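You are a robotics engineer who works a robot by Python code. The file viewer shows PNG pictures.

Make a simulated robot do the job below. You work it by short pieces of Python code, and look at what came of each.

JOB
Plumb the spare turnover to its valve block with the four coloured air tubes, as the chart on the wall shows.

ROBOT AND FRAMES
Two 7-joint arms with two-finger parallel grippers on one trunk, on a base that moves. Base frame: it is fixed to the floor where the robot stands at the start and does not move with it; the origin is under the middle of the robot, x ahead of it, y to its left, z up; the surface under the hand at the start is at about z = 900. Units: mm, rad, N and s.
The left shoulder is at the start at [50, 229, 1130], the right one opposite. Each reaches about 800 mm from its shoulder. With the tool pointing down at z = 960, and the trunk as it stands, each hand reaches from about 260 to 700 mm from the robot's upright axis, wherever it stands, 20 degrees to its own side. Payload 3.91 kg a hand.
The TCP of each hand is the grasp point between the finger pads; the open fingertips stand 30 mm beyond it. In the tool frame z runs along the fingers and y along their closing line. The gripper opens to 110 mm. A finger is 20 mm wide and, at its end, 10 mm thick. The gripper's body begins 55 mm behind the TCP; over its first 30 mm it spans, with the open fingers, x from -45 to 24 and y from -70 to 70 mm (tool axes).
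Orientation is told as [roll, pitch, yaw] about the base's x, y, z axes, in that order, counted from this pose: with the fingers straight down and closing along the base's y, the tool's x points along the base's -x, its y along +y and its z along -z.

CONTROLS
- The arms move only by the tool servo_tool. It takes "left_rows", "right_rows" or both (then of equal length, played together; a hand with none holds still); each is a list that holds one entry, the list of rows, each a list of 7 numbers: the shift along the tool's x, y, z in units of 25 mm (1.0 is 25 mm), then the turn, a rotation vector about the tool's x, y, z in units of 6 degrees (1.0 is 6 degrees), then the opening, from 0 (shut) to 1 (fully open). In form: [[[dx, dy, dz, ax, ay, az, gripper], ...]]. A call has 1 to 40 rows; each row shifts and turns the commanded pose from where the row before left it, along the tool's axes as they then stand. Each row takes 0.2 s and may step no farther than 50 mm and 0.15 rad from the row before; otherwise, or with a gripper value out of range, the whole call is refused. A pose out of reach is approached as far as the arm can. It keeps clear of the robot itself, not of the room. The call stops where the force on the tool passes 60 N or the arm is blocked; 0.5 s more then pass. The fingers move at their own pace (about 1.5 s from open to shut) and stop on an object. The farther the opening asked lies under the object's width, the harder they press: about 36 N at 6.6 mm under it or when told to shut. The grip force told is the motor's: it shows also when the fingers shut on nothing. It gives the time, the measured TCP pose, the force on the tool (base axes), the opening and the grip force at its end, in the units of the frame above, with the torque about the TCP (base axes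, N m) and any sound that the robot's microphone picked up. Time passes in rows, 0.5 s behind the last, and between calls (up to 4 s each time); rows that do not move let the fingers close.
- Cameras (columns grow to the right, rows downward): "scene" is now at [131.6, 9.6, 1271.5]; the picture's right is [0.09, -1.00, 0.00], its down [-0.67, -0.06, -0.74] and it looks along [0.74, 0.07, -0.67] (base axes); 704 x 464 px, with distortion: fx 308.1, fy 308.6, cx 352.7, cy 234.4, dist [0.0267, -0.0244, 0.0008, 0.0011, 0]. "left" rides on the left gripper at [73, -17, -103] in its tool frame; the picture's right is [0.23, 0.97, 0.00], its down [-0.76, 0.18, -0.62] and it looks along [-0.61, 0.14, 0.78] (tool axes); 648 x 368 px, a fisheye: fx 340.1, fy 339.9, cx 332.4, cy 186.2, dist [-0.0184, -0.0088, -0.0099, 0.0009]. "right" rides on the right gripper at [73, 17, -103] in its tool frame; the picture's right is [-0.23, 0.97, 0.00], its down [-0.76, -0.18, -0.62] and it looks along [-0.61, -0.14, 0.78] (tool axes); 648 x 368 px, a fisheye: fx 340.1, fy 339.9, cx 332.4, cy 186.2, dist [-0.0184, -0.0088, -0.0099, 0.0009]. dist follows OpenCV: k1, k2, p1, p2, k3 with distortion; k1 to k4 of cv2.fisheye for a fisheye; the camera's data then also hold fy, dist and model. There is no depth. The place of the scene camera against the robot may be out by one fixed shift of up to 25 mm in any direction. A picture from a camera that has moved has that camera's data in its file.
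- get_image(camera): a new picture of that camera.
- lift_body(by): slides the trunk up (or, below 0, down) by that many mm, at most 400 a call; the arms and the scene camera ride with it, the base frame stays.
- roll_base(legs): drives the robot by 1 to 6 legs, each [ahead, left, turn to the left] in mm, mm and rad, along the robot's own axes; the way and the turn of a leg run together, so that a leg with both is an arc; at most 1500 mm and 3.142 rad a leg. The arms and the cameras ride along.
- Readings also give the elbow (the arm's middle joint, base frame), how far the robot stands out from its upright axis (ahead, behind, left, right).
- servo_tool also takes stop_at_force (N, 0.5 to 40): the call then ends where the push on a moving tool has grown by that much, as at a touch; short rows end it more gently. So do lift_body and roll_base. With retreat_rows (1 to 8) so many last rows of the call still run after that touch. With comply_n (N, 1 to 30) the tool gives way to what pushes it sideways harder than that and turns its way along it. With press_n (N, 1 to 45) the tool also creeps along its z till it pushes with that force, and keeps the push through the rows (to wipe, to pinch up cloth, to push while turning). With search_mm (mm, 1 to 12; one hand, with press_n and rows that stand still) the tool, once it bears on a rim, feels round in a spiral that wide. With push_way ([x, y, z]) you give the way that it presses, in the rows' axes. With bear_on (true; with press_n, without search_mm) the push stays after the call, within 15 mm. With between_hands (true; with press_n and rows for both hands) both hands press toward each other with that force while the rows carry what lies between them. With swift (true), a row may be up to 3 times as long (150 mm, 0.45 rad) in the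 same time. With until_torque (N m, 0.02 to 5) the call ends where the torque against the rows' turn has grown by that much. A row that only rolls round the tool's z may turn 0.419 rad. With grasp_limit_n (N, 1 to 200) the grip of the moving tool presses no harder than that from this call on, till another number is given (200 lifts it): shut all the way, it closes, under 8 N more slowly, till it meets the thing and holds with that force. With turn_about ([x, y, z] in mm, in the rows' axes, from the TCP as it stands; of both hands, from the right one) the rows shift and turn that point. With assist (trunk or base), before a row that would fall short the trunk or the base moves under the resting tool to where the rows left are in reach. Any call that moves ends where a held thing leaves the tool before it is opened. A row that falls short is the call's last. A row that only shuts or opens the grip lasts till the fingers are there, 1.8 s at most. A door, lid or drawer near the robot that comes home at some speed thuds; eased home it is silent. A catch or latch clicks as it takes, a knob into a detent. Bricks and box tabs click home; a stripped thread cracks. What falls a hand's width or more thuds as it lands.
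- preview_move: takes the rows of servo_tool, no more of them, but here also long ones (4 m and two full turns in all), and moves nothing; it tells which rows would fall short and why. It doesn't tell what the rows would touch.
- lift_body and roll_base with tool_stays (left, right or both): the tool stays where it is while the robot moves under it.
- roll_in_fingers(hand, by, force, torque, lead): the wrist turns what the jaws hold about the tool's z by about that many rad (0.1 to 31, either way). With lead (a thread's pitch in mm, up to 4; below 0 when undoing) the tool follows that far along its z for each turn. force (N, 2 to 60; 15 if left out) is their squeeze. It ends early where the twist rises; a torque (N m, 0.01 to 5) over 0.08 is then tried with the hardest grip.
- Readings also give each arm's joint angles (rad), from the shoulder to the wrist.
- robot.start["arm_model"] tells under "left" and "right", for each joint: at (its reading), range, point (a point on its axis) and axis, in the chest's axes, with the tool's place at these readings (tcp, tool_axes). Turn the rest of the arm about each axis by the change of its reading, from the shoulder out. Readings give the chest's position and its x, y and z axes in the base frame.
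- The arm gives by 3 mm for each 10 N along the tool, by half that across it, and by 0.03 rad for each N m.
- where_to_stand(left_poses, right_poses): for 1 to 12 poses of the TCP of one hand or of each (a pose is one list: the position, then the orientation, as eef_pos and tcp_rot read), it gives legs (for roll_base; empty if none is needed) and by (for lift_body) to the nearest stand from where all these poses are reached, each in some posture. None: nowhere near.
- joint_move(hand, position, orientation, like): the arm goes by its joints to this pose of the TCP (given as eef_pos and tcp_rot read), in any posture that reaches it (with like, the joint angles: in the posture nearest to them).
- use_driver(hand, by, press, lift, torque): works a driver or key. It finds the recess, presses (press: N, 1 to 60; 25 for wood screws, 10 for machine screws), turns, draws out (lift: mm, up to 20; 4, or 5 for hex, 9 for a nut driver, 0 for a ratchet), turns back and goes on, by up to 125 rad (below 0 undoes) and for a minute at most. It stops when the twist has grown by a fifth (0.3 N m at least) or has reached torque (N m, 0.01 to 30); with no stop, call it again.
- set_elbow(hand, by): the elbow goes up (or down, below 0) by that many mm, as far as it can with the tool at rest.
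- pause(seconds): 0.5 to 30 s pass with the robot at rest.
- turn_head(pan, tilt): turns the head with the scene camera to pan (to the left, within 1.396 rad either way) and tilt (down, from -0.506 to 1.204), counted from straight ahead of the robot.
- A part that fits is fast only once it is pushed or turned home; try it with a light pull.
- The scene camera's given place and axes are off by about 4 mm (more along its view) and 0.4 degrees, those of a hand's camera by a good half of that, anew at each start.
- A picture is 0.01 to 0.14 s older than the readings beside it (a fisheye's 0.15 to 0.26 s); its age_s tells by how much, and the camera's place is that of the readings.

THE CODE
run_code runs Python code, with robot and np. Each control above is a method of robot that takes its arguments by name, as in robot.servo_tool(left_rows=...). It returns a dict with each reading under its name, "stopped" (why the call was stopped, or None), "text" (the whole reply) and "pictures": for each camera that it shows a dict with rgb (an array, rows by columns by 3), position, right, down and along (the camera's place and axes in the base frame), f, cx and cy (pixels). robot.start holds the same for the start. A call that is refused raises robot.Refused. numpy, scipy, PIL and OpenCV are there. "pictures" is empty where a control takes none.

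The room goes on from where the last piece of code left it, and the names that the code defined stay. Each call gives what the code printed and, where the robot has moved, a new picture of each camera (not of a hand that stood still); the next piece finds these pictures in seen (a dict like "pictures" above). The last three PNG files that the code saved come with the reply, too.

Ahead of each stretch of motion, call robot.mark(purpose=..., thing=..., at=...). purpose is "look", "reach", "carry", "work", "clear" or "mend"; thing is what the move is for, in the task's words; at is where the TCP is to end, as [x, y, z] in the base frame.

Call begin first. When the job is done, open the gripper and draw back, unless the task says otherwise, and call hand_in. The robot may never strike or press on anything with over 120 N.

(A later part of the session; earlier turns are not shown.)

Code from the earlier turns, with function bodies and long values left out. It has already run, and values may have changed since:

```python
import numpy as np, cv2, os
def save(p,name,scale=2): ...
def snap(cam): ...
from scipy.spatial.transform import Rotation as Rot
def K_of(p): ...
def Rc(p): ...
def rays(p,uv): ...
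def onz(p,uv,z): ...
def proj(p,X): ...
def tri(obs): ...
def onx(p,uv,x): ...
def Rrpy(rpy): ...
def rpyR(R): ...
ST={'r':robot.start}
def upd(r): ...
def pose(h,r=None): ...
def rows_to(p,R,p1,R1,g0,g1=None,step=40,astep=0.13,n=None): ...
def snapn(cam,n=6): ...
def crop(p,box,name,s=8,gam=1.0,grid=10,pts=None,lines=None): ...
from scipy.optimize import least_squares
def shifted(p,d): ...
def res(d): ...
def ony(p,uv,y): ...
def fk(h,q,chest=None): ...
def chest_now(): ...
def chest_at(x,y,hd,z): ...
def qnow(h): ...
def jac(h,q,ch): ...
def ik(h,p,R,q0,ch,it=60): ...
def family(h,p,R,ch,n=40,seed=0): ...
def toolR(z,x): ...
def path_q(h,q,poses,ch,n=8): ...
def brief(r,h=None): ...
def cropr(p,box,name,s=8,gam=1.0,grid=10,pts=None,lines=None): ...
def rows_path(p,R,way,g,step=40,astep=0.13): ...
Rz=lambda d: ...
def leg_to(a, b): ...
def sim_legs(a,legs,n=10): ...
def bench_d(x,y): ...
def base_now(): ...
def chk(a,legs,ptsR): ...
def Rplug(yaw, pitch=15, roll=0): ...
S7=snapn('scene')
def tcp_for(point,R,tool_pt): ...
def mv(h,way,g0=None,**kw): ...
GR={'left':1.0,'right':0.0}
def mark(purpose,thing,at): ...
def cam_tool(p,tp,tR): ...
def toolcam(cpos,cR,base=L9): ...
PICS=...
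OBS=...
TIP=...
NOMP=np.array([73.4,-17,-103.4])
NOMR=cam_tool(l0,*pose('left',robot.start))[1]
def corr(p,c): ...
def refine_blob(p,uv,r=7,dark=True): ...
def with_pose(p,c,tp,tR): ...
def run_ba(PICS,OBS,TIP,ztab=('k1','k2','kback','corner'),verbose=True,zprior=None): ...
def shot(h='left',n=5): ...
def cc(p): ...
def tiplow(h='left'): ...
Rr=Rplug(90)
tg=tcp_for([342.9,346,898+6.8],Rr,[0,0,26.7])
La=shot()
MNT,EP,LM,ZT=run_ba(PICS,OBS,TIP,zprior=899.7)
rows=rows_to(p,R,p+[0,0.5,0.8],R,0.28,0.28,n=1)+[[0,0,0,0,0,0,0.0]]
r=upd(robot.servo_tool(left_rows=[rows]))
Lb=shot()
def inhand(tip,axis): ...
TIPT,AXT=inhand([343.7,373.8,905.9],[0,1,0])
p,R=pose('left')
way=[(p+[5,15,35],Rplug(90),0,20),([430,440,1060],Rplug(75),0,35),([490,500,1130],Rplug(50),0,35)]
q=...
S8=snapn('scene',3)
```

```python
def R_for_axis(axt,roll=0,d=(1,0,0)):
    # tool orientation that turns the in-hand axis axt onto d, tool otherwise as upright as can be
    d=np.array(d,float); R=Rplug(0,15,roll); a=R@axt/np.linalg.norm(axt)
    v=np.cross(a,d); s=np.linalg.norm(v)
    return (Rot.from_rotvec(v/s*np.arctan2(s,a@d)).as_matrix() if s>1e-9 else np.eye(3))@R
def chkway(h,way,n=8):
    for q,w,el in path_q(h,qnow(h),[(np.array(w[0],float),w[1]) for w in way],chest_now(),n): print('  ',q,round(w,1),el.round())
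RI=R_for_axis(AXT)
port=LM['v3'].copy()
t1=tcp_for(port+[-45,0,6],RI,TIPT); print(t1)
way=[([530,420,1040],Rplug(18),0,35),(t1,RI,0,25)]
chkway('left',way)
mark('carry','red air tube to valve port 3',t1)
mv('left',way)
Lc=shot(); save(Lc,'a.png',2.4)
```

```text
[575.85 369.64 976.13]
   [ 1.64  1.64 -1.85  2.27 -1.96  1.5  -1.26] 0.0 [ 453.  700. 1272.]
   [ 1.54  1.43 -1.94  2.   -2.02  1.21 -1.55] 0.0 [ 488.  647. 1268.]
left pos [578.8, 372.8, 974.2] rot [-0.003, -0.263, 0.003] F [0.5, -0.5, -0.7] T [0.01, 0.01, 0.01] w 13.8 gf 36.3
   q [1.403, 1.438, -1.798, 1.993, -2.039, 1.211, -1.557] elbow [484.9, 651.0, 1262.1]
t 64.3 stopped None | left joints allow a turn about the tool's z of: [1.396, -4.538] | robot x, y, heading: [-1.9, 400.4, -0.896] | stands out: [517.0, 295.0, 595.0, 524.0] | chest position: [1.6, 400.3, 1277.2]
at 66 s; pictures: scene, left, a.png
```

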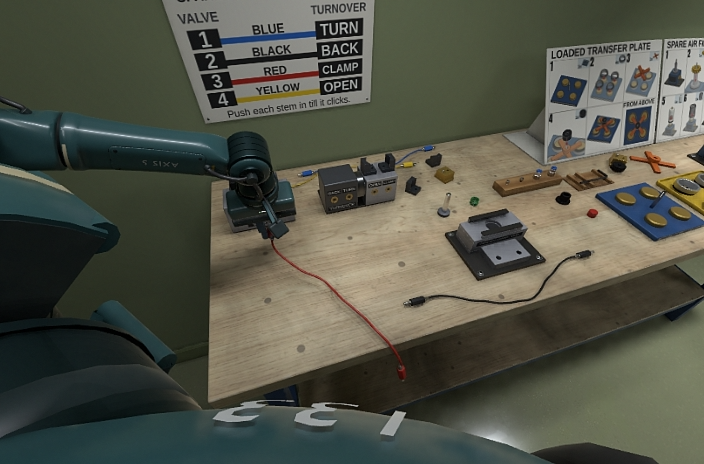

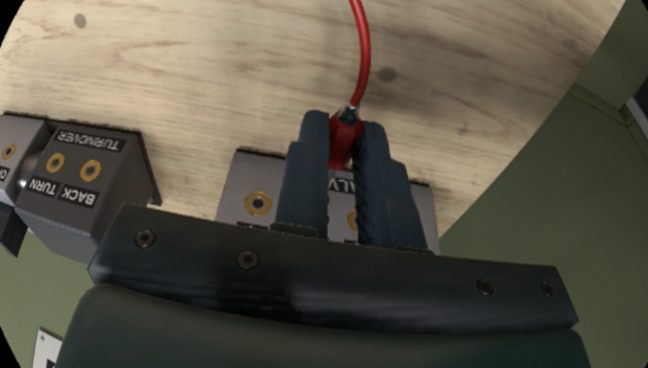

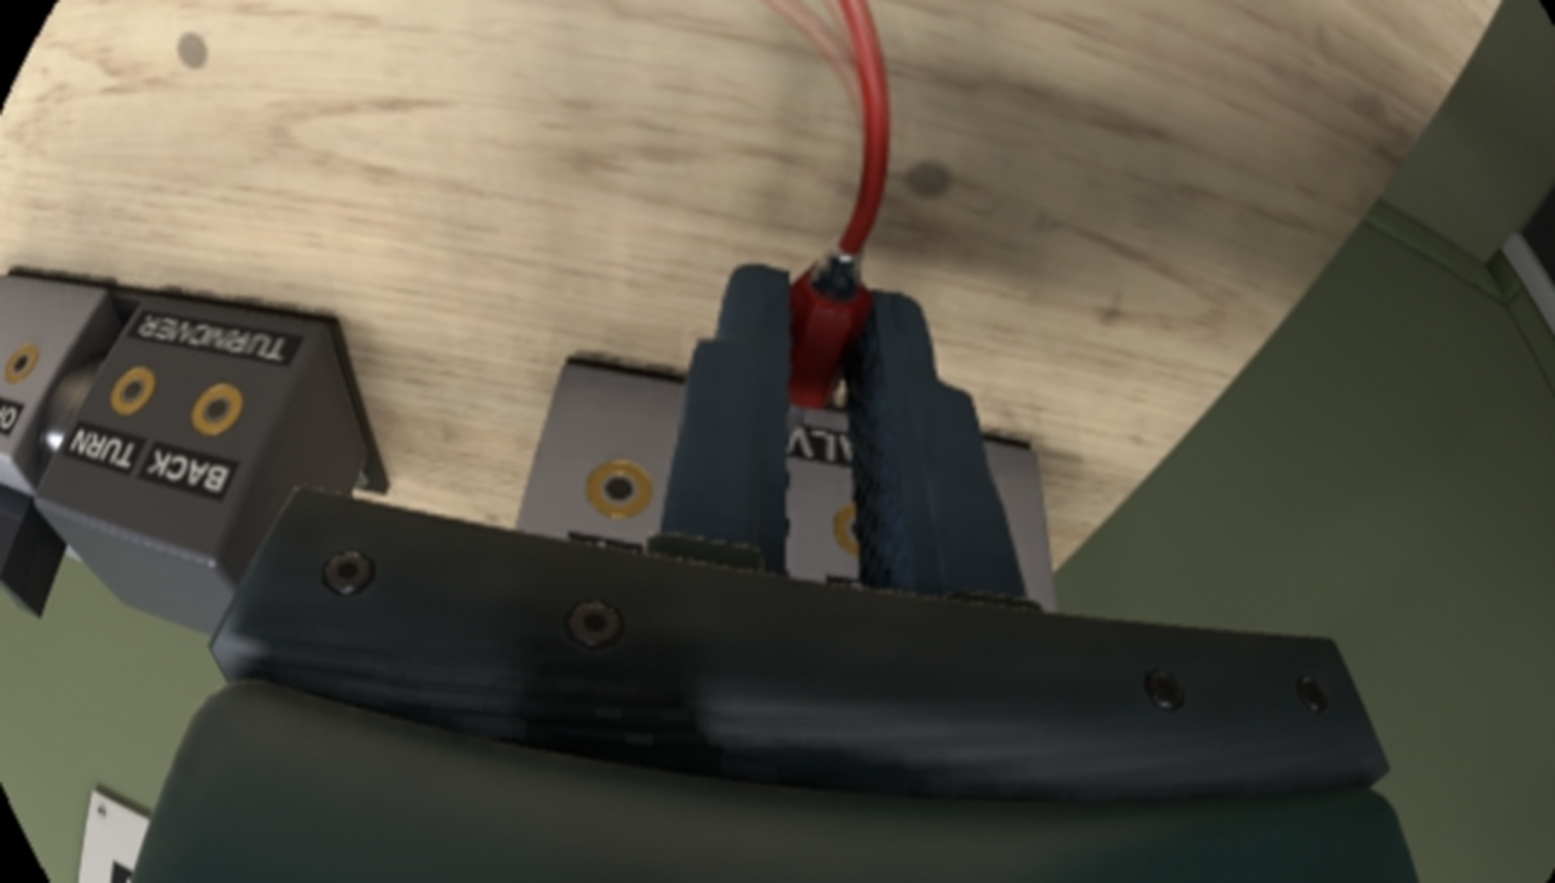

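```python
def ring(p,uv,r=14):
    # centre of a brass ring, by an ellipse round its yellow pixels
    s=4; u,v=uv; x0,y0=int(max(u-r,0)),int(max(v-r,0)); sub=p['rgb'][y0:int(v+r)+1,x0:int(u+r)+1]
    b=cv2.resize(sub,None,fx=s,fy=s,interpolation=cv2.INTER_CUBIC).astype(float)
    y=(b[...,0]-b[...,2]); bg=np.percentile(y,15); m=(y>bg+0.5*(np.percentile(y,97)-bg)).astype(np.uint8)
    cs,_=cv2.findContours(m,cv2.RETR_EXTERNAL,cv2.CHAIN_APPROX_NONE); c=max(cs,key=cv2.contourArea)
    (cx,cy),ax,an=cv2.fitEllipse(cv2.convexHull(c) if len(cv2.convexHull(c))>5 else c)
    return ((cx+0.5)/s-0.5+x0,(cy+0.5)/s-0.5+y0)
Lc=shot(); PICS['Lc']=(Lc,'L')
for k,uv,r_ in [('v4',(258,203),18),('back',(90.5,170.5),14),('turn',(55,162.5),13),('open',(8.5,151),11)]:
    a_=ring(Lc,uv,r_); b_=refine_blob(Lc,a_,int(r_/2.2)); print(k,np.round(a_,1),np.round(b_,1)); OBS.setdefault(k,{})['Lc']=tuple((np.array(a_)+b_)/2)
OBS['back']['S7']=(333.9,199.8);OBS['turn']['S7']=(348.7,197);OBS['open']['S7']=(373.9,192);OBS['back']['R4']=(473.3,64.2)
OBS['k2']['Lc']=refine_blob(Lc,(387,74.5),14)
OBS['k3']={'Lc':refine_blob(Lc,(80,21),12),'S7':(349.5,237.7),'S3':(899/2.2-.3,429.5/2.2-.3)}
MNT,EP,LM,ZT=run_ba(PICS,OBS,TIP,ztab=('k1','k2','k3','kback','corner'),zprior=899.7)
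print(EP['Lc'])
q=cc(Lc); print('v4 on x=655',onx(q,[OBS['v4']['Lc']],655),onx(q,[OBS[k]['Lc'] for k in('back','turn','open')],657))
p,R=pose('left'); print('tip',p+R@TIPT,'axis',R@AXT)
crop(Lc,(230,90,410,240),'a.png',6,0.7,pts=proj(q,[LM['v4'],LM['v3'],LM['v2'],p+R@TIPT]))
S9=snapn('scene',3); crop(S9,(230,200,480,420),'b.png',5,0.8,grid=20)
```

```text
v4 [257.5 203.3] [257.4 203.2]
back [ 89.8 170.2] [ 89.9 169.9]
turn [ 54.7 162.4] [ 54.8 162. ]
open [  8.3 151. ] [  8.2 151. ]
cost 85.66312138923756 268 table 899.5654123662772
{'L': array([-3.77, -1.53,  0.44,  0.21, -1.76,  5.21]), 'R': array([ 2.13, -1.28,  0.35, -5.48,  2.68, -0.61]), 'S': array([10.94,  6.97,  4.94,  2.  ,  6.23,  3.11])}
v1 [655.35 433.21 944.6 ]
v2 [655.47 401.41 944.6 ]
v3 [655.55 369.64 944.78]
v4 [655.34 338.01 944.94]
k1 [458.1  401.89 899.57]
k2 [578.77 394.37 899.6 ]
kback [803.88 437.64 899.55]
corner [307.67 506.04 899.39]
vb_ftn [656.99 456.93 978.55]
vb_ftf [656.56 314.82 978.95]
to_btn [723.69 237.3  987.84]
to_btf [724.17 160.38 989.76]
to_ftn [658.43 237.26 987.85]
yel [788.77 348.1  909.06]
blu [835.91 249.65 907.67]
back [655.58 217.7  945.08]
turn [656.29 181.28 944.89]
open [655.95 117.95 945.4 ]
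k3 [568.49 206.01 899.57]
[-0.02 -0.13 -0.16  0.29 -0.1   0.12]
v4 on x=655 [[655.   338.18 945.28]] [[657.   216.97 944.52]
 [657.   180.94 944.67]
 [657.   117.   944.98]]
tip [613.15 372.8  949.01] axis [1.   0.   0.01]
at 68 s; pictures: a.png, b.png
```

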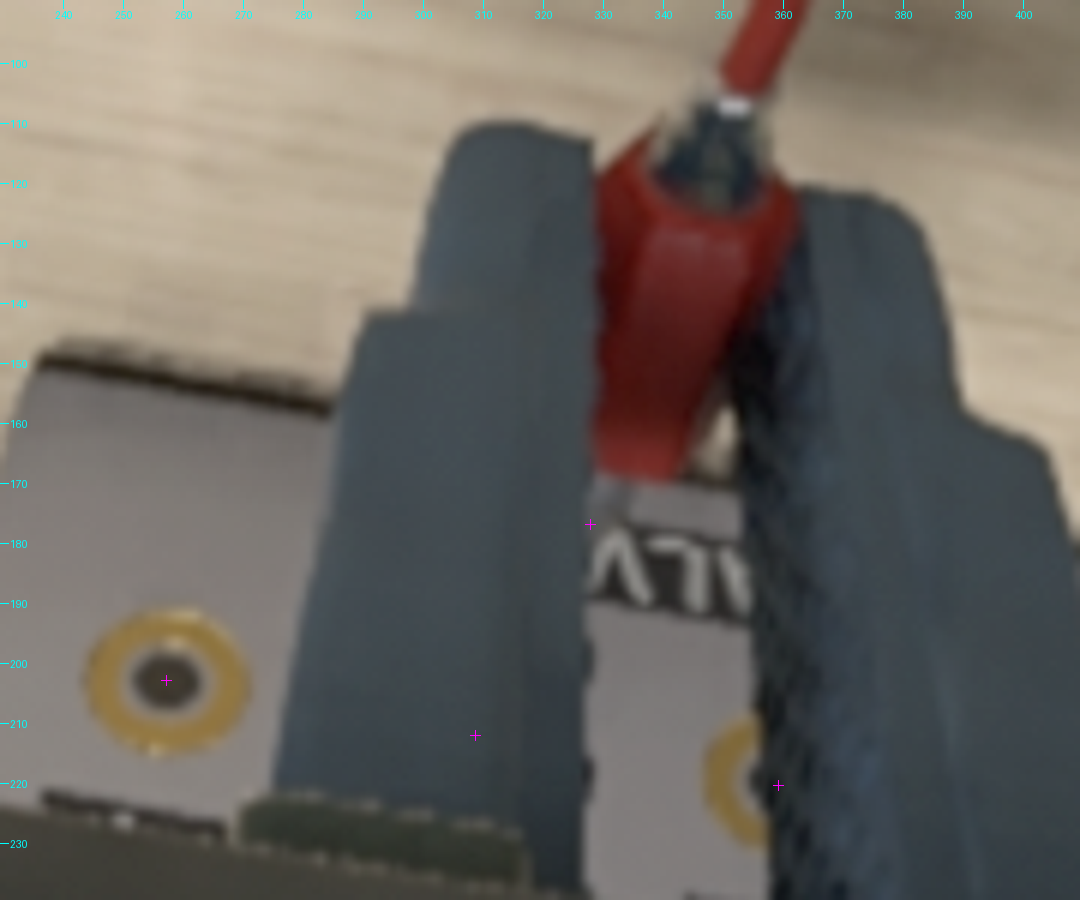

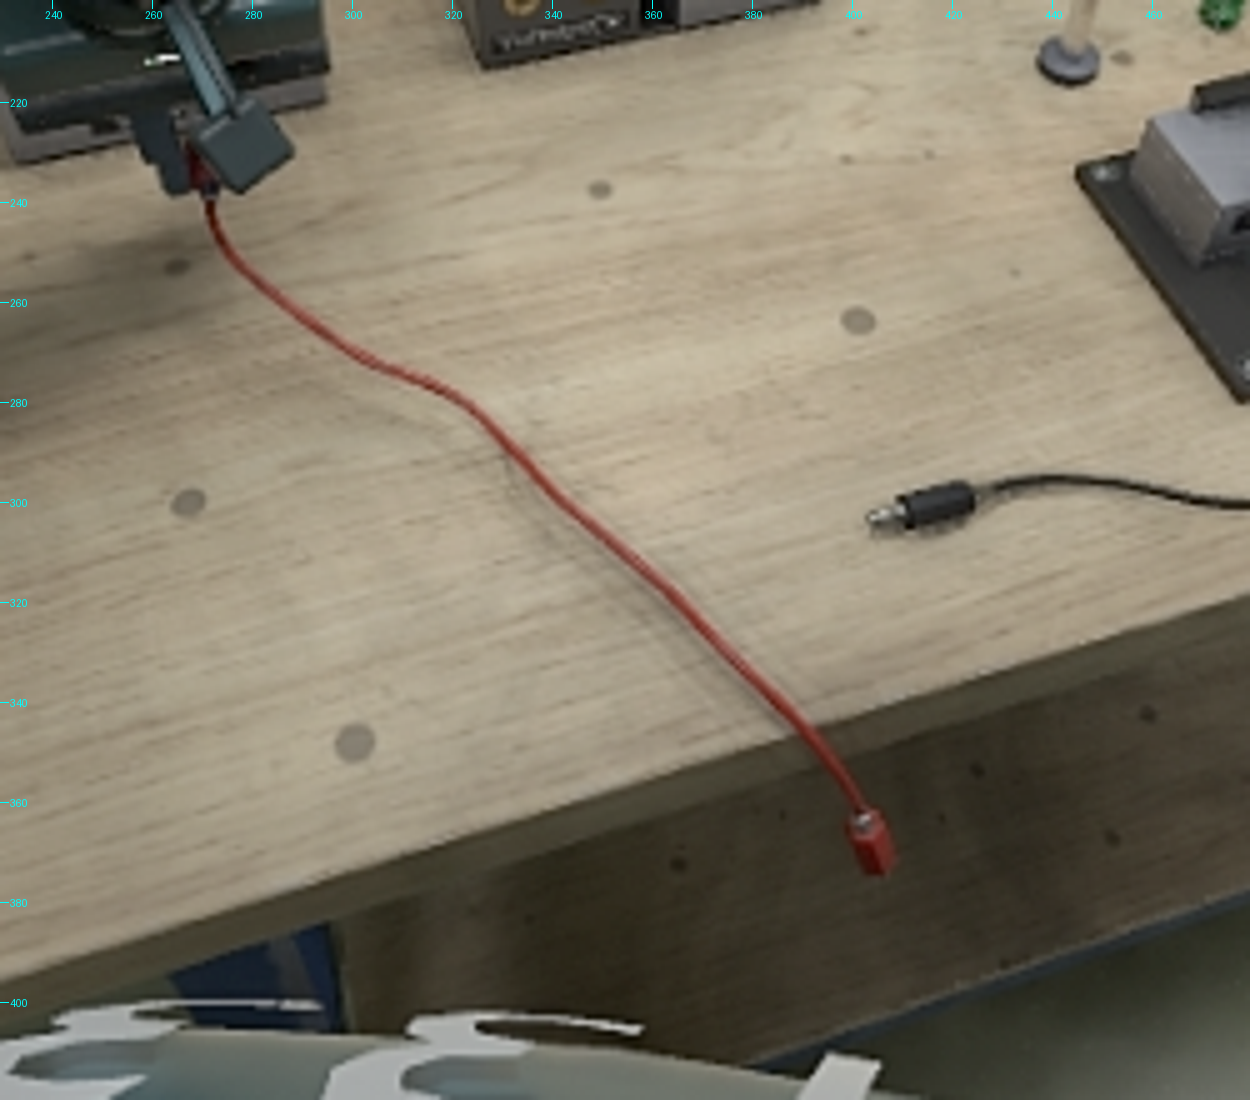

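```python
PORT={'1':np.array([655.5,433.5,944.8]),'2':np.array([655.5,401.7,944.8]),'3':np.array([655.5,369.8,944.8]),'4':np.array([655.5,338.0,944.8]),
      'BACK':np.array([655.8,217.6,944.9]),'TURN':np.array([655.8,181.5,944.9]),'OPEN':np.array([655.8,117.9,945.0]),'CLAMP':np.array([655.8,81.9,945.0])}
def tipnow():
    p,R=pose('left'); return p+R@TIPT,R@AXT
def rel(name):
    t,a=tipnow(); print('tip-port',t-PORT[name],'axis',np.round(a,3)); return t-PORT[name]
t2=tcp_for(PORT['3']+[-4,0,0],RI,TIPT)
mark('carry','red air tube to valve port 3',t2)
mv('left',[(t2,RI,0,10)]); rel('3')
Ld=shot(); q=cc(Ld); crop(Ld,(220,90,430,240),'a.png',5,0.7,pts=proj(q,[PORT['4'],PORT['3'],PORT['2'],PORT['1'],tipnow()[0]]))
```

```text
left pos [616.4, 368.0, 971.0] rot [0.003, -0.258, -0.006] F [-0.3, -0.4, 0.2] T [0.05, 0.0, 0.04] w 13.8 gf 36.1
   q [1.401, 1.398, -1.78, 1.841, -1.981, 1.178, -1.679] elbow [491.4, 638.1, 1260.4]
t 69.0 stopped None | left joints allow a turn about the tool's z of: [1.222, -4.712] | robot x, y, heading: [-1.9, 400.4, -0.896] | stands out: [517.0, 295.0, 591.0, 524.0] | chest position: [1.8, 400.2, 1277.2]
tip-port [-4.87 -1.91  0.83] axis [ 1.   -0.01  0.  ]
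at 70 s; pictures: scene, left, a.png
```

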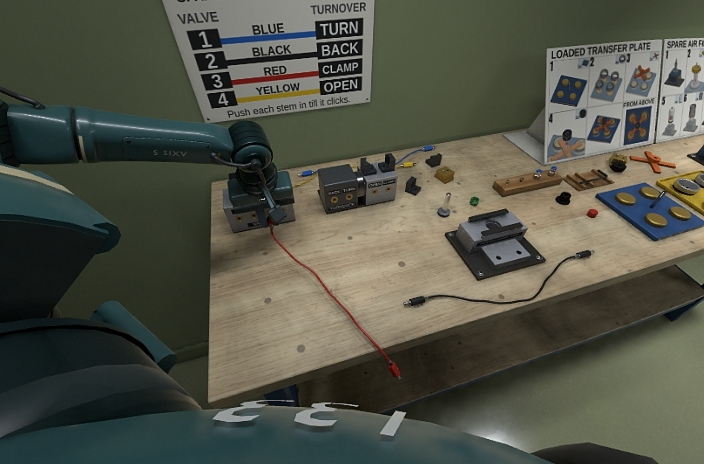

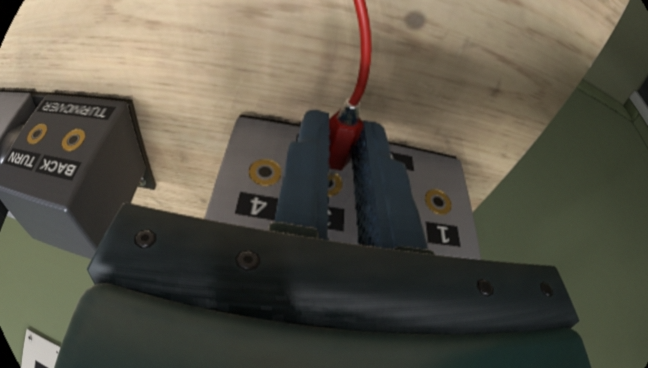

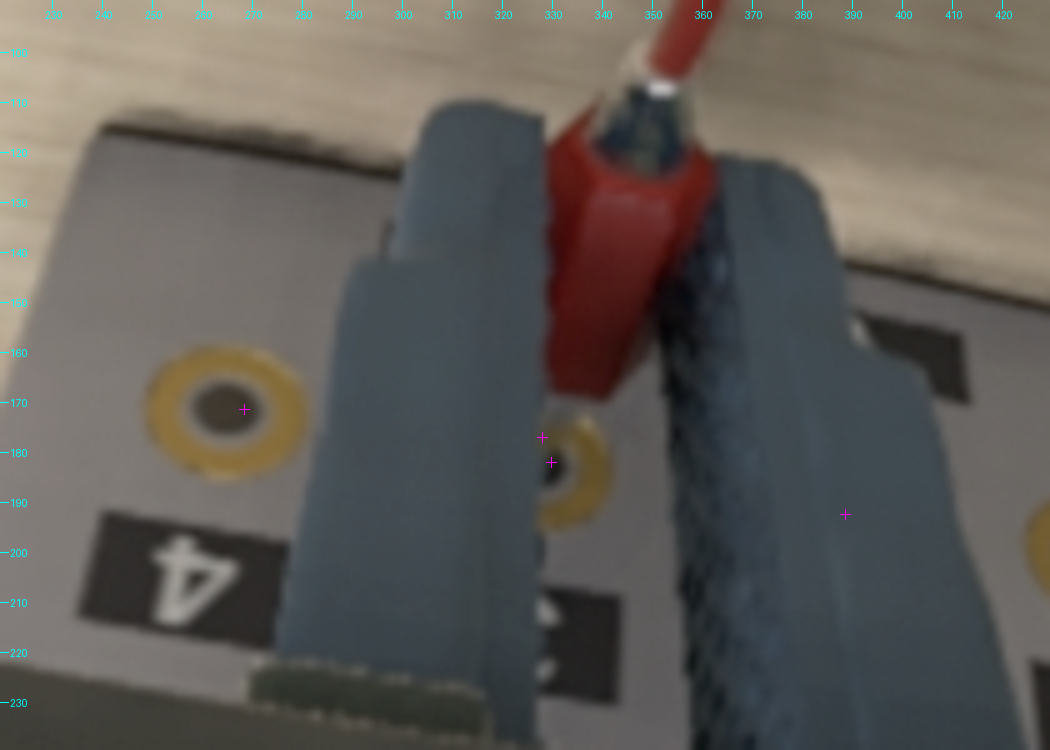

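```python
def vis_pose(p,obs,sp=1.2,sr=4.0):
    X=np.array([a for a,b in obs]);U=np.array([b for a,b in obs])
    def mk(e):
        tp=p['tp']+e[:3]; tR=Rot.from_rotvec(e[3:]/1000).as_matrix()@p['tR']; return cc(with_pose(p,p['c'],tp,tR))
    def f(e): return np.r_[((proj(mk(e),X)-U)/0.4).ravel(),e[:3]/sp,e[3:]/sr]
    s=least_squares(f,np.zeros(6),loss='soft_l1'); q=mk(s.x)
    print('pose fix',s.x,'res',np.abs(proj(q,X)-U).max().round(2)); return q
def port_obs(p,names):
    q=cc(p); out=[]
    for n in names:
        uv=proj(q,[PORT[n]])[0]; d=np.linalg.norm(PORT[n]-q['position']); r_=int(340*9.5/d)+4
        a_=ring(p,uv,r_); a_=ring(p,a_,r_-2); b_=refine_blob(p,a_,max(3,int(r_/2.6)))
        if np.hypot(*(np.array(a_)-b_))<1.2: out.append((PORT[n],(np.array(a_)+b_)/2))
        else: print('skip',n,np.round(uv),np.round(a_),np.round(b_))
    return out
def vis_rel(name,names,p=None,extra=()):
    p=p or shot(); ob=port_obs(p,names)+list(extra); q=vis_pose(p,ob)
    t=q['tp']+q['tR']@TIPT; d=t-PORT[name]; print('visual tip-port',d,'axis',np.round(q['tR']@AXT,3)); return d,q
Ld=shot()
d,q=vis_rel('3',['4','1','BACK','TURN'],Ld,[(LM['k2'],refine_blob(Ld,(415,20),14))])
r=upd(robot.pause(seconds=0.5)); rel('3')
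```

```text
pose fix [-0.39  2.07  0.03  1.38  1.69 -1.51] res 0.47
visual tip-port [-5.3   0.14  0.8 ] axis [ 1.   -0.01 -0.  ]
tip-port [-4.8  -1.88  0.76] axis [ 1. -0. -0.]
at 71 s; pictures: scene
```

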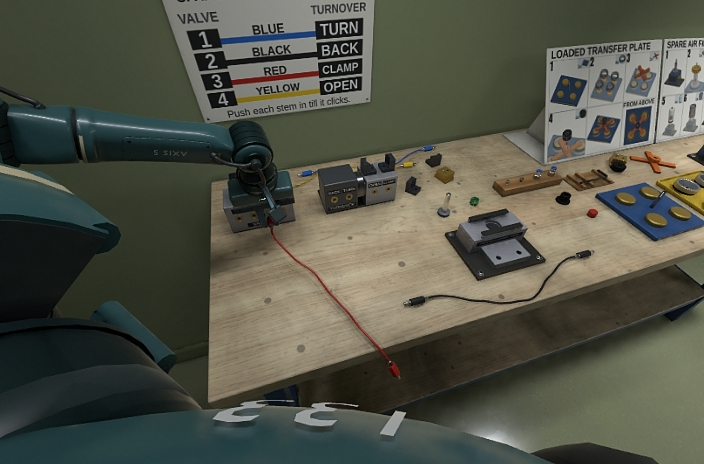

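```python
p,R=pose('left'); x_start=p[0]; d_start=d.copy()
mark('work','red air tube into valve port 3',p+[20,0,-0.7])
mv('left',[(p+[3,-d[1],-d[2]],R,0,3),(p+[21,-d[1],-d[2]],R,0,1.5)],stop_at_force=6)
print('depth',pose('left')[0][0]-x_start+d_start[0])
Le=shot(); crop(Le,(220,90,460,240),'a.png',5,0.7)
```

```text
left pos [629.9, 368.3, 969.9] rot [0.009, -0.256, -0.004] F [2.8, 2.3, 0.3] T [0.06, -0.08, 0.03] w 13.8 gf 35.9
   q [1.398, 1.384, -1.772, 1.787, -1.957, 1.171, -1.723] elbow [491.9, 636.9, 1259.4]
t 73.2 stopped stopped in row 11 (left hand): the force on the tool changed by as much as was asked; the commanded pose now lies on the row's line, as far along as the tool got | left joints allow a turn about the tool's z of: [1.222, -4.712] | robot x, y, heading: [-1.8, 400.4, -0.896] | stands out: [517.0, 295.0, 589.0, 523.0] | chest position: [1.9, 400.4, 1277.2] | stopped in row 11 (left hand): the force on the tool changed by as much as was asked; the commanded pose now lies on the row's line, as far along as the tool got
depth 7.997078494465541
at 73 s; pictures: scene, left, a.png
```

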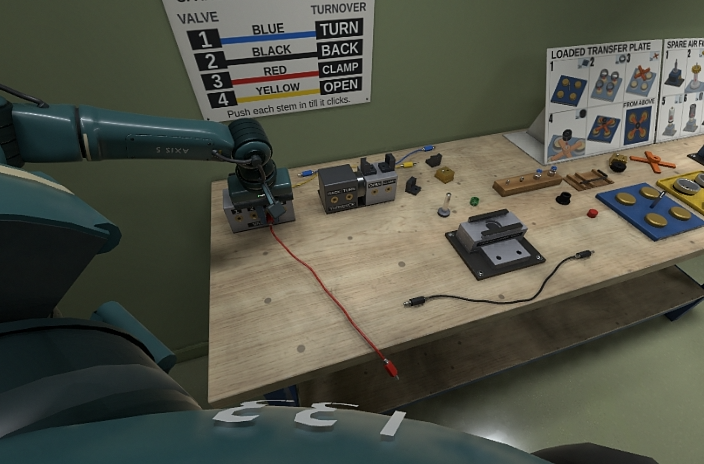

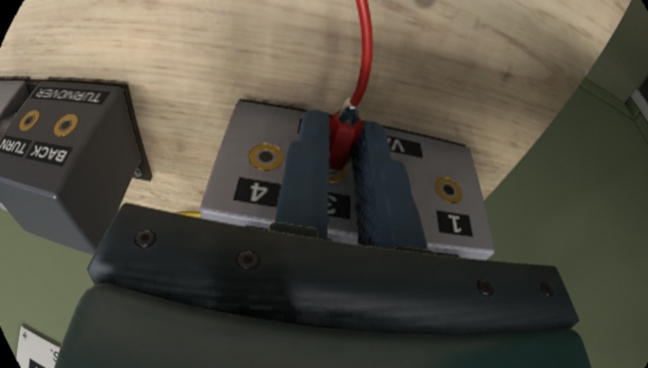

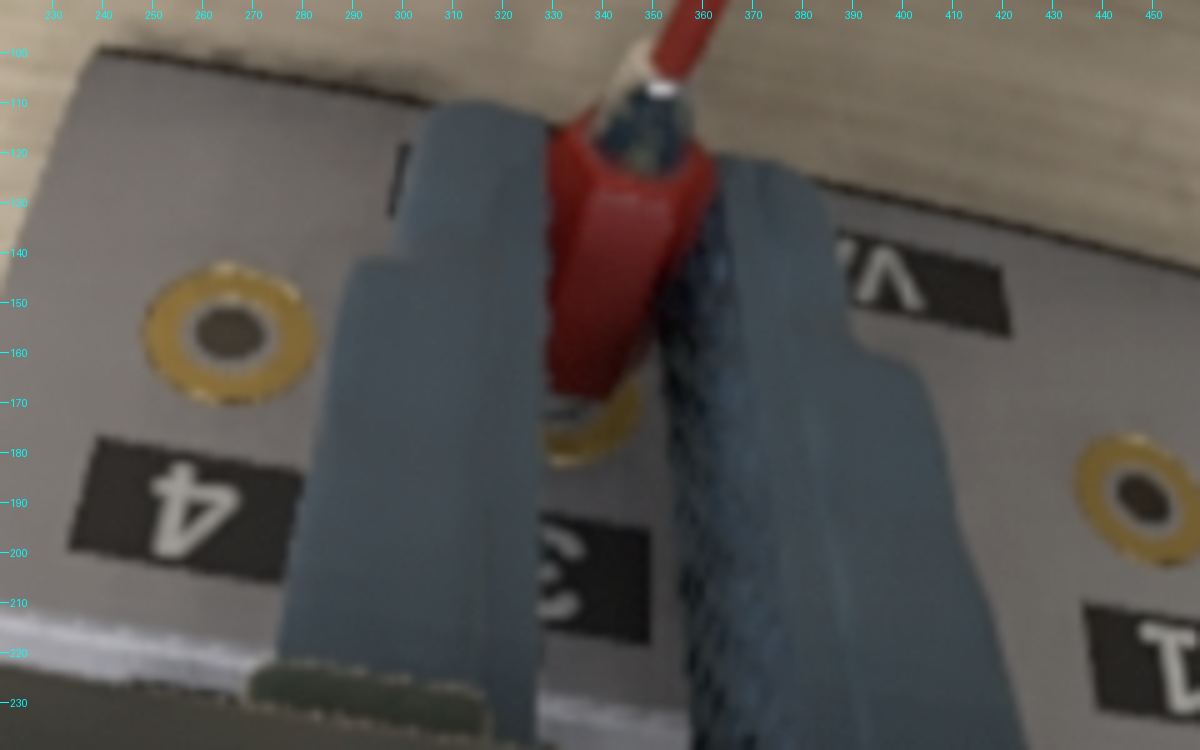

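```python
d,q=vis_rel('3',['4','1','BACK'],Le)
p,R=pose('left')
mark('work','red air tube into valve port 3',p+[8,0,0])
r=mv('left',[(p+[14,0.4,0],R,0,1.2)],stop_at_force=25)
print(r['text'])
Lf=shot(); d,q=vis_rel('3',['4','1','BACK'],Lf); crop(Lf,(220,90,460,240),'a.png',5,0.7)
```

```text
pose fix [-1.21  1.51  0.36 -1.87  0.13 -0.51] res 0.17
visual tip-port [7.36 0.1  0.02] axis [ 1. -0. -0.]
left pos [637.5, 367.8, 970.1] rot [0.012, -0.234, -0.004] F [-10.1, 3.6, 0.4] T [0.12, 0.28, 0.15] w 13.8 gf 35.8
   q [1.398, 1.368, -1.765, 1.738, -1.918, 1.175, -1.77] elbow [493.1, 629.5, 1260.3]
t 76.0 stopped None | left joints allow a turn about the tool's z of: [1.222, -4.712] | robot x, y, heading: [-1.9, 400.4, -0.896] | stands out: [516.0, 295.0, 587.0, 524.0] | chest position: [1.1, 400.5, 1276.9] | heard: snap
clock: 76.0
left_eef_pos: [637.5, 367.8, 970.1]
left_tcp_rot: [0.012, -0.234, -0.004]
left_wrist_force: [-10.1, 3.6, 0.4]
left_torque: [0.12, 0.28, 0.15]
left_grip_width: 13.8
left_finger_force: 35.8
left_joint angles: [1.398, 1.368, -1.765, 1.738, -1.918, 1.175, -1.77]
left_elbow: [493.1, 629.5, 1260.3]
right_eef_pos: [15.4, -209.5, 1118.3]
right_tcp_rot: [-1.028, -0.951, -0.602]
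right_wrist_force: [0.2, -0.2, -3.0]
right_torque: [0.54, 0.08, 0.0]
right_grip_width: 2.8
right_finger_force: 36.0
right_joint angles: [2.018, 0.834, -2.499, 2.136, -2.688, 1.707, -1.37]
right_elbow: [-188.7, -77.7, 1354.2]
left joints allow a turn about the tool's z of: [1.222, -4.712]
trunk travel left (down, up): [-498.0, 5.0]
robot x, y, heading: [-1.9, 400.4, -0.896]
stands out: [516.0, 295.0, 587.0, 524.0]
chest position: [1.1, 400.5, 1276.9]
chest axes: [[0.6263, -0.7796, 0.0007], [0.7796, 0.6263, 0.0008], [-0.001, 0.0, 1.0]]
head pan, tilt: [0.6, 0.799]
heard: snap
pose fix [-1.63  1.92  0.74  0.67  0.14 -2.53] res 0.16
visual tip-port [13.98  0.11 -0.15] axis [ 1.   -0.   -0.02]
at 76 s; pictures: scene, left, a.png
```

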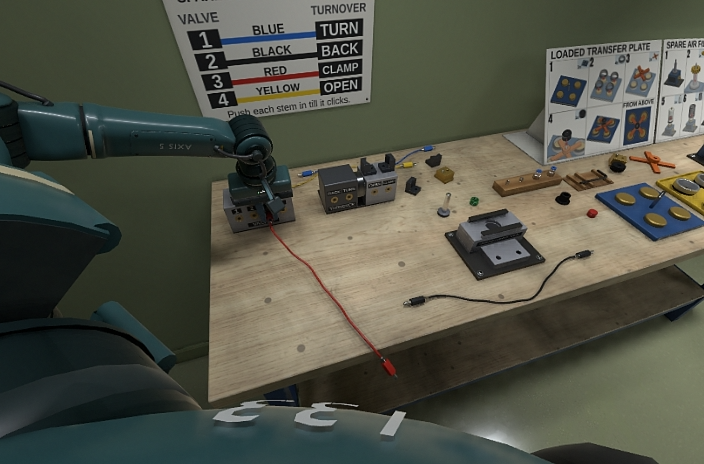

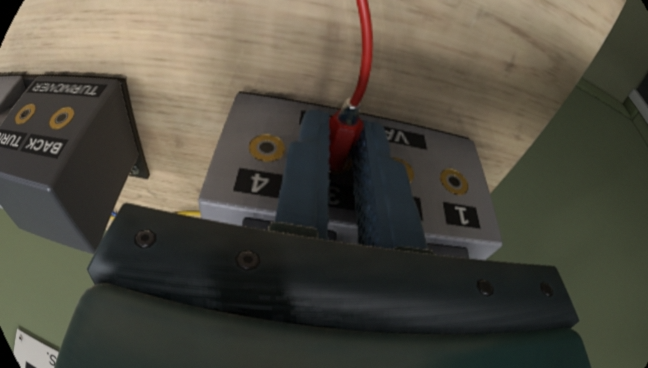

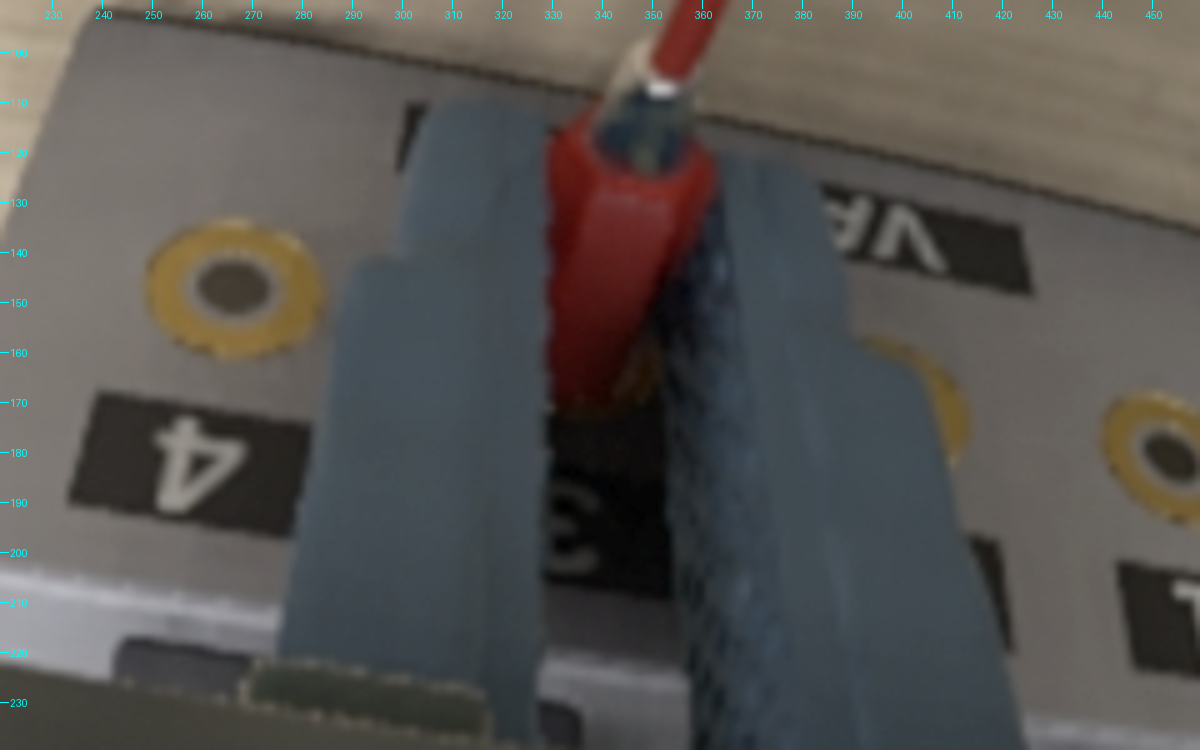

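```python
def shift(h,dlist,gl,**kw):
    # world shifts of the commanded pose, one row each
    p,R=pose(h); rows=[[float(x) for x in R.T@np.array(d_,float)/25]+[0,0,0,float(g_)] for d_,g_ in zip(dlist,gl)]
    r=upd(robot.servo_tool(**{h+'_rows':[rows]},**kw)); GR[h]=gl[-1]; brief(r,h); return r
mark('work','red air tube, light pull check',pose('left')[0]+[-2,0,0])
r=shift('left',[[-4,0,0],[-3,0,0],[-2,0,0],[-2,0,0],[0,0,0],[0,0,0]],[0]*6)
d,q=vis_rel('3',['4','1','BACK'])
```

```text
left pos [635.5, 368.3, 969.3] rot [0.008, -0.261, -0.001] F [9.0, 4.7, -0.4] T [0.08, -0.22, 0.08] w 13.8 gf 35.0
   q [1.393, 1.375, -1.765, 1.766, -1.96, 1.171, -1.73] elbow [493.7, 630.6, 1261.3]
t 77.4 stopped None | left joints allow a turn about the tool's z of: [1.222, -4.712] | robot x, y, heading: [-1.8, 400.4, -0.896] | stands out: [517.0, 295.0, 589.0, 523.0] | chest position: [2.5, 399.7, 1278.4]
pose fix [-0.1   1.43  0.75  0.48 -0.12  0.04] res 0.16
visual tip-port [14.2   0.17 -0.01] axis [1. 0. 0.]
at 77 s; pictures: scene
```

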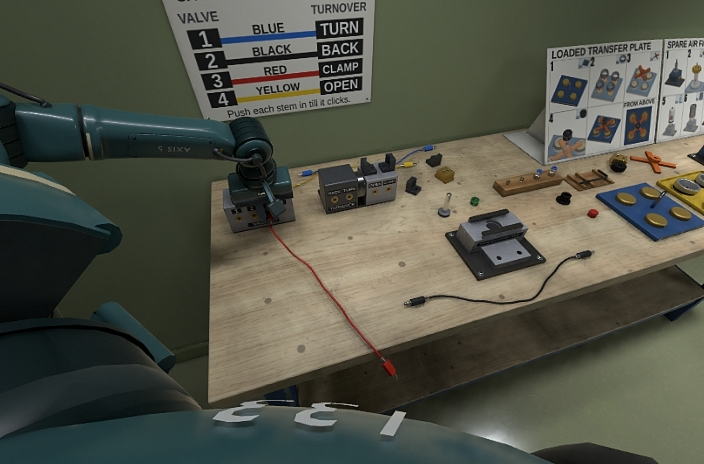

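```python
def scene_cal(p,guess_m=None,names=None,verbose=True):
    # refine the head camera's pose on knots and ports that are visible
    q=corr(p,MNT['S']); return q
S10=snapn('scene',6)
def fit_scene(p,obs):
    X=np.array([a for a,b in obs]);U=np.array([b for a,b in obs]); q0=corr(p,MNT['S'])
    def f(e): return np.r_[((proj(corr(q0,e),X)-U)/0.25).ravel(),e[:3]/6,e[3:]/3]
    s=least_squares(f,np.zeros(6),loss='soft_l1'); q=corr(q0,s.x); print('scene fix',s.x,'res',np.abs(proj(q,X)-U).max(1).round(1)); return q
def auto_scene(p,names,off=(0,0)):
    q0=corr(corr(p,MNT['S']),EP['S7']); ob=[]
    for n in names:
        X=PORT[n] if n in PORT else LM[n]; uv=proj(q0,[X])[0]+off
        ob.append((X,refine_blob(p,uv,3 if n in PORT else 6)))
    return fit_scene(p,ob)
LM['k4']=None
q=corr(corr(S7,MNT['S']),EP['S7'])
LM['k4']=onz(q,[refine_blob(S8,(301,348.3),8)],899.6)[0]; LM['k5']=onz(q,[refine_blob(S8,(401.3,263.7),7)],899.6)[0]
print(LM['k4'],LM['k5'], onz(cc(La),[(318,143)],899.6))
Sq=auto_scene(S10,['BACK','TURN','OPEN','k1','k3','k4','k5'])
print('CLAMP',onx(Sq,[refine_blob(S10,(387.8,189),3)],655.8))
crop(S10,(340,310,430,400),'a.png',11,0.7,lines=[proj(Sq,[[307.5,y,899.6] for y in range(100,400,20)])])
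```

```text
[347.79 358.5  899.6 ] [464.96 123.8  899.6 ] [[351.82 357.27 899.6 ]]
scene fix [-3.11  2.   -2.52 -3.56  0.14 -0.93] res [0.3 0.3 0.1 0.2 0.1 0.  0.3]
CLAMP [[655.8   82.36 945.29]]
at 77 s; pictures: a.png
```

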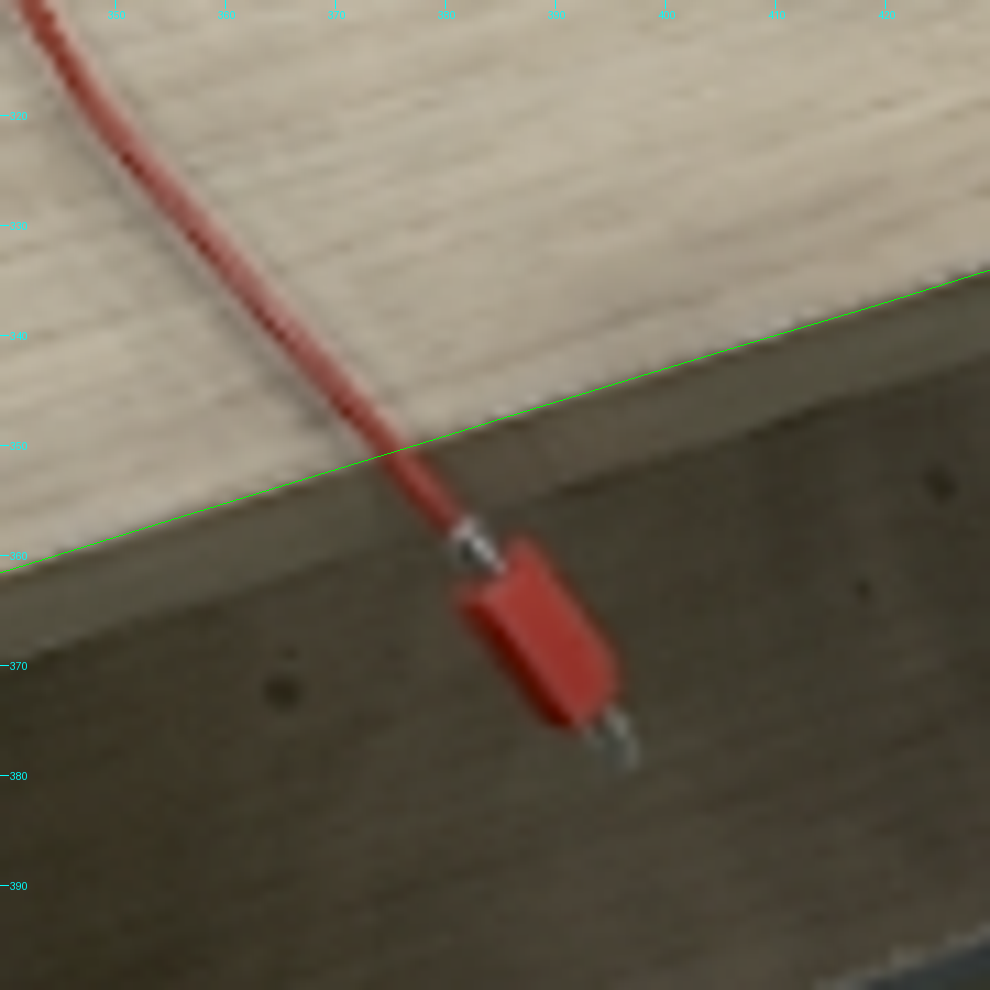

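```python
rear=onz(Sq,[(381.7,357.3)],900)[0]
for z in (900,895,890,885,880,870):
    t=onz(Sq,[(396.5,379)],z)[0]; print(z,t,np.linalg.norm(t-rear).round(1),np.degrees(np.arctan2(t[1]-rear[1],t[0]-rear[0])).round())
print(rear)
def R_rev(axis,lean=40,up=(0,0,1)):
    # stem on the camera's side; tool leans back from the stem by lean
    a=np.array(axis,float);a/=np.linalg.norm(a); n=np.array(up,float);n-=a*(n@a);n/=np.linalg.norm(n); L=np.radians(lean)
    return toolR(-n*np.cos(L)+a*np.sin(L),a*np.cos(L)+n*np.sin(L))
def R_nor(axis,lean=15,up=(0,0,1)):
    a=np.array(axis,float);a/=np.linalg.norm(a); n=np.array(up,float);n-=a*(n@a);n/=np.linalg.norm(n); L=np.radians(lean)
    return toolR(-n*np.cos(L)+a*np.sin(L),-(a*np.cos(L)+n*np.sin(L)))
t=onz(Sq,[(396.5,379)],886)[0]; ax=(t-rear)/np.linalg.norm(t-rear); cen=rear+ax*20
Rh=R_rev(ax,40); th=tcp_for(cen,Rh,[0,0,25])-Rh[:,2]*70
print(cen,ax,th,rpyR(Rh))
p,R=pose('left')
way=[(p+[-12,0,45],R,0.25,20),([480,300,1050],Rplug(10,0),0.35,40),(th+[30,15,25],R_rev(ax,33),0.4,40),(th,Rh,0.4,20)]
chkway('left',way)
RC=R_rev([1,0,0],40)
chkway('left',way+[(tcp_for(cen,Rh,[0,0,25]),Rh),([400,120,1010],R_rev([0,-1,0],35)),([560,80,980],RC),([620,82,964],RC)])
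```

```text
900 [255.39 224.16 900.  ] 39.7 -165.0
895 [256.84 222.99 895.  ] 38.9 -163.0
890 [258.29 221.81 890.  ] 38.9 -161.0
885 [259.74 220.64 885.  ] 39.6 -158.0
880 [261.18 219.47 880.  ] 41.0 -156.0
870 [264.08 217.12 870.  ] 45.5 -150.0
[293.79 234.14 900.  ]
[276.35 227.41 892.89] [-0.87 -0.34 -0.36] [305.47 238.66 982.62] [0.   0.33 0.37]
   [ 1.47  1.43 -1.72  1.87 -1.92  1.3  -1.73] 0.1 [ 488.  646. 1269.]
   [ 1.52  1.26 -1.64  2.1  -1.65  1.47 -1.23] 0.0 [ 508.  598. 1271.]
   [ 1.38  1.02 -1.68  2.26 -1.7   1.26 -0.65] 0.0 [ 520.  526. 1241.]
   [ 1.29  0.96 -1.69  2.21 -1.71  1.12 -0.65] 0.1 [ 518.  512. 1222.]
   [ 1.47  1.43 -1.72  1.87 -1.92  1.3  -1.73] 0.1 [ 488.  646. 1269.]
   [ 1.52  1.26 -1.64  2.1  -1.65  1.47 -1.23] 0.0 [ 508.  598. 1271.]
   [ 1.38  1.02 -1.68  2.26 -1.7   1.26 -0.65] 0.0 [ 520.  526. 1241.]
   [ 1.29  0.96 -1.69  2.21 -1.71  1.12 -0.65] 0.1 [ 518.  512. 1222.]
   [ 1.16  0.85 -1.76  2.11 -1.89  1.01 -0.6 ] 0.0 [ 508.  486. 1186.]
   [ 1.15  0.92 -1.46  2.05 -2.21  0.95  0.56] 0.0 [ 512.  506. 1197.]
   [ 1.1   0.46 -1.31  1.33 -2.68  1.63  1.73] 0.0 [ 466.  378. 1151.]
   [ 1.11  0.46 -1.3   1.13 -2.67  1.45  1.62] 0.0 [ 468.  378. 1155.]
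at 77 s; pictures: none, as the robot has not moved
```

```python
def release(g=0.22,relax=(3.5,0,0)):
    p,R=pose('left'); return [[float(x) for x in R.T@np.array(relax,float)/25]+[0,0,0,0.0],[0,0,0,0,0,0,g]]
p,R=pose('left')
mark('clear','red air tube at valve port 3',p+[-12,0,45])
r=upd(robot.servo_tool(left_rows=[release(0.24)+rows_to(p,R,p+[-10,0,40],R,0.24,0.26,step=20)])); GR['left']=0.26; brief(r,'left')
Lg=shot()
mark('reach','free end of the red air tube',th)
mv('left',way[1:])
Lh=shot(); S11=snapn('scene',4)
crop(Lg,(200,0,480,200),'a.png',4,0.7); crop(Lh,(220,0,460,240),'b.png',5,0.7)
```

```text
left pos [624.5, 367.7, 1011.5] rot [0.001, -0.251, -0.002] F [0.5, -1.3, 0.0] T [0.01, 0.0, 0.01] w 28.4 gf 0.0
   q [1.447, 1.426, -1.703, 1.85, -1.915, 1.281, -1.745] elbow [487.6, 647.2, 1267.7]
t 79.3 stopped None | left joints allow a turn about the tool's z of: [1.222, -4.712] | robot x, y, heading: [-1.9, 400.4, -0.896] | stands out: [517.0, 295.0, 592.0, 524.0] | chest position: [0.6, 400.8, 1277.9]
left pos [305.0, 237.6, 980.0] rot [0.003, 0.333, 0.372] F [0.2, 0.8, 0.7] T [0.0, 0.0, 0.0] w 44.4 gf 0.0
   q [1.295, 0.96, -1.695, 2.208, -1.703, 1.119, -0.653] elbow [516.9, 514.0, 1221.4]
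t 82.3 stopped None | left joints allow a turn about the tool's z of: [2.269, -3.665] | robot x, y, heading: [-1.9, 400.4, -0.896] | stands out: [517.0, 295.0, 533.0, 524.0] | chest position: [1.9, 400.8, 1275.4]
at 82 s; pictures: scene, left, a.png, b.png
```

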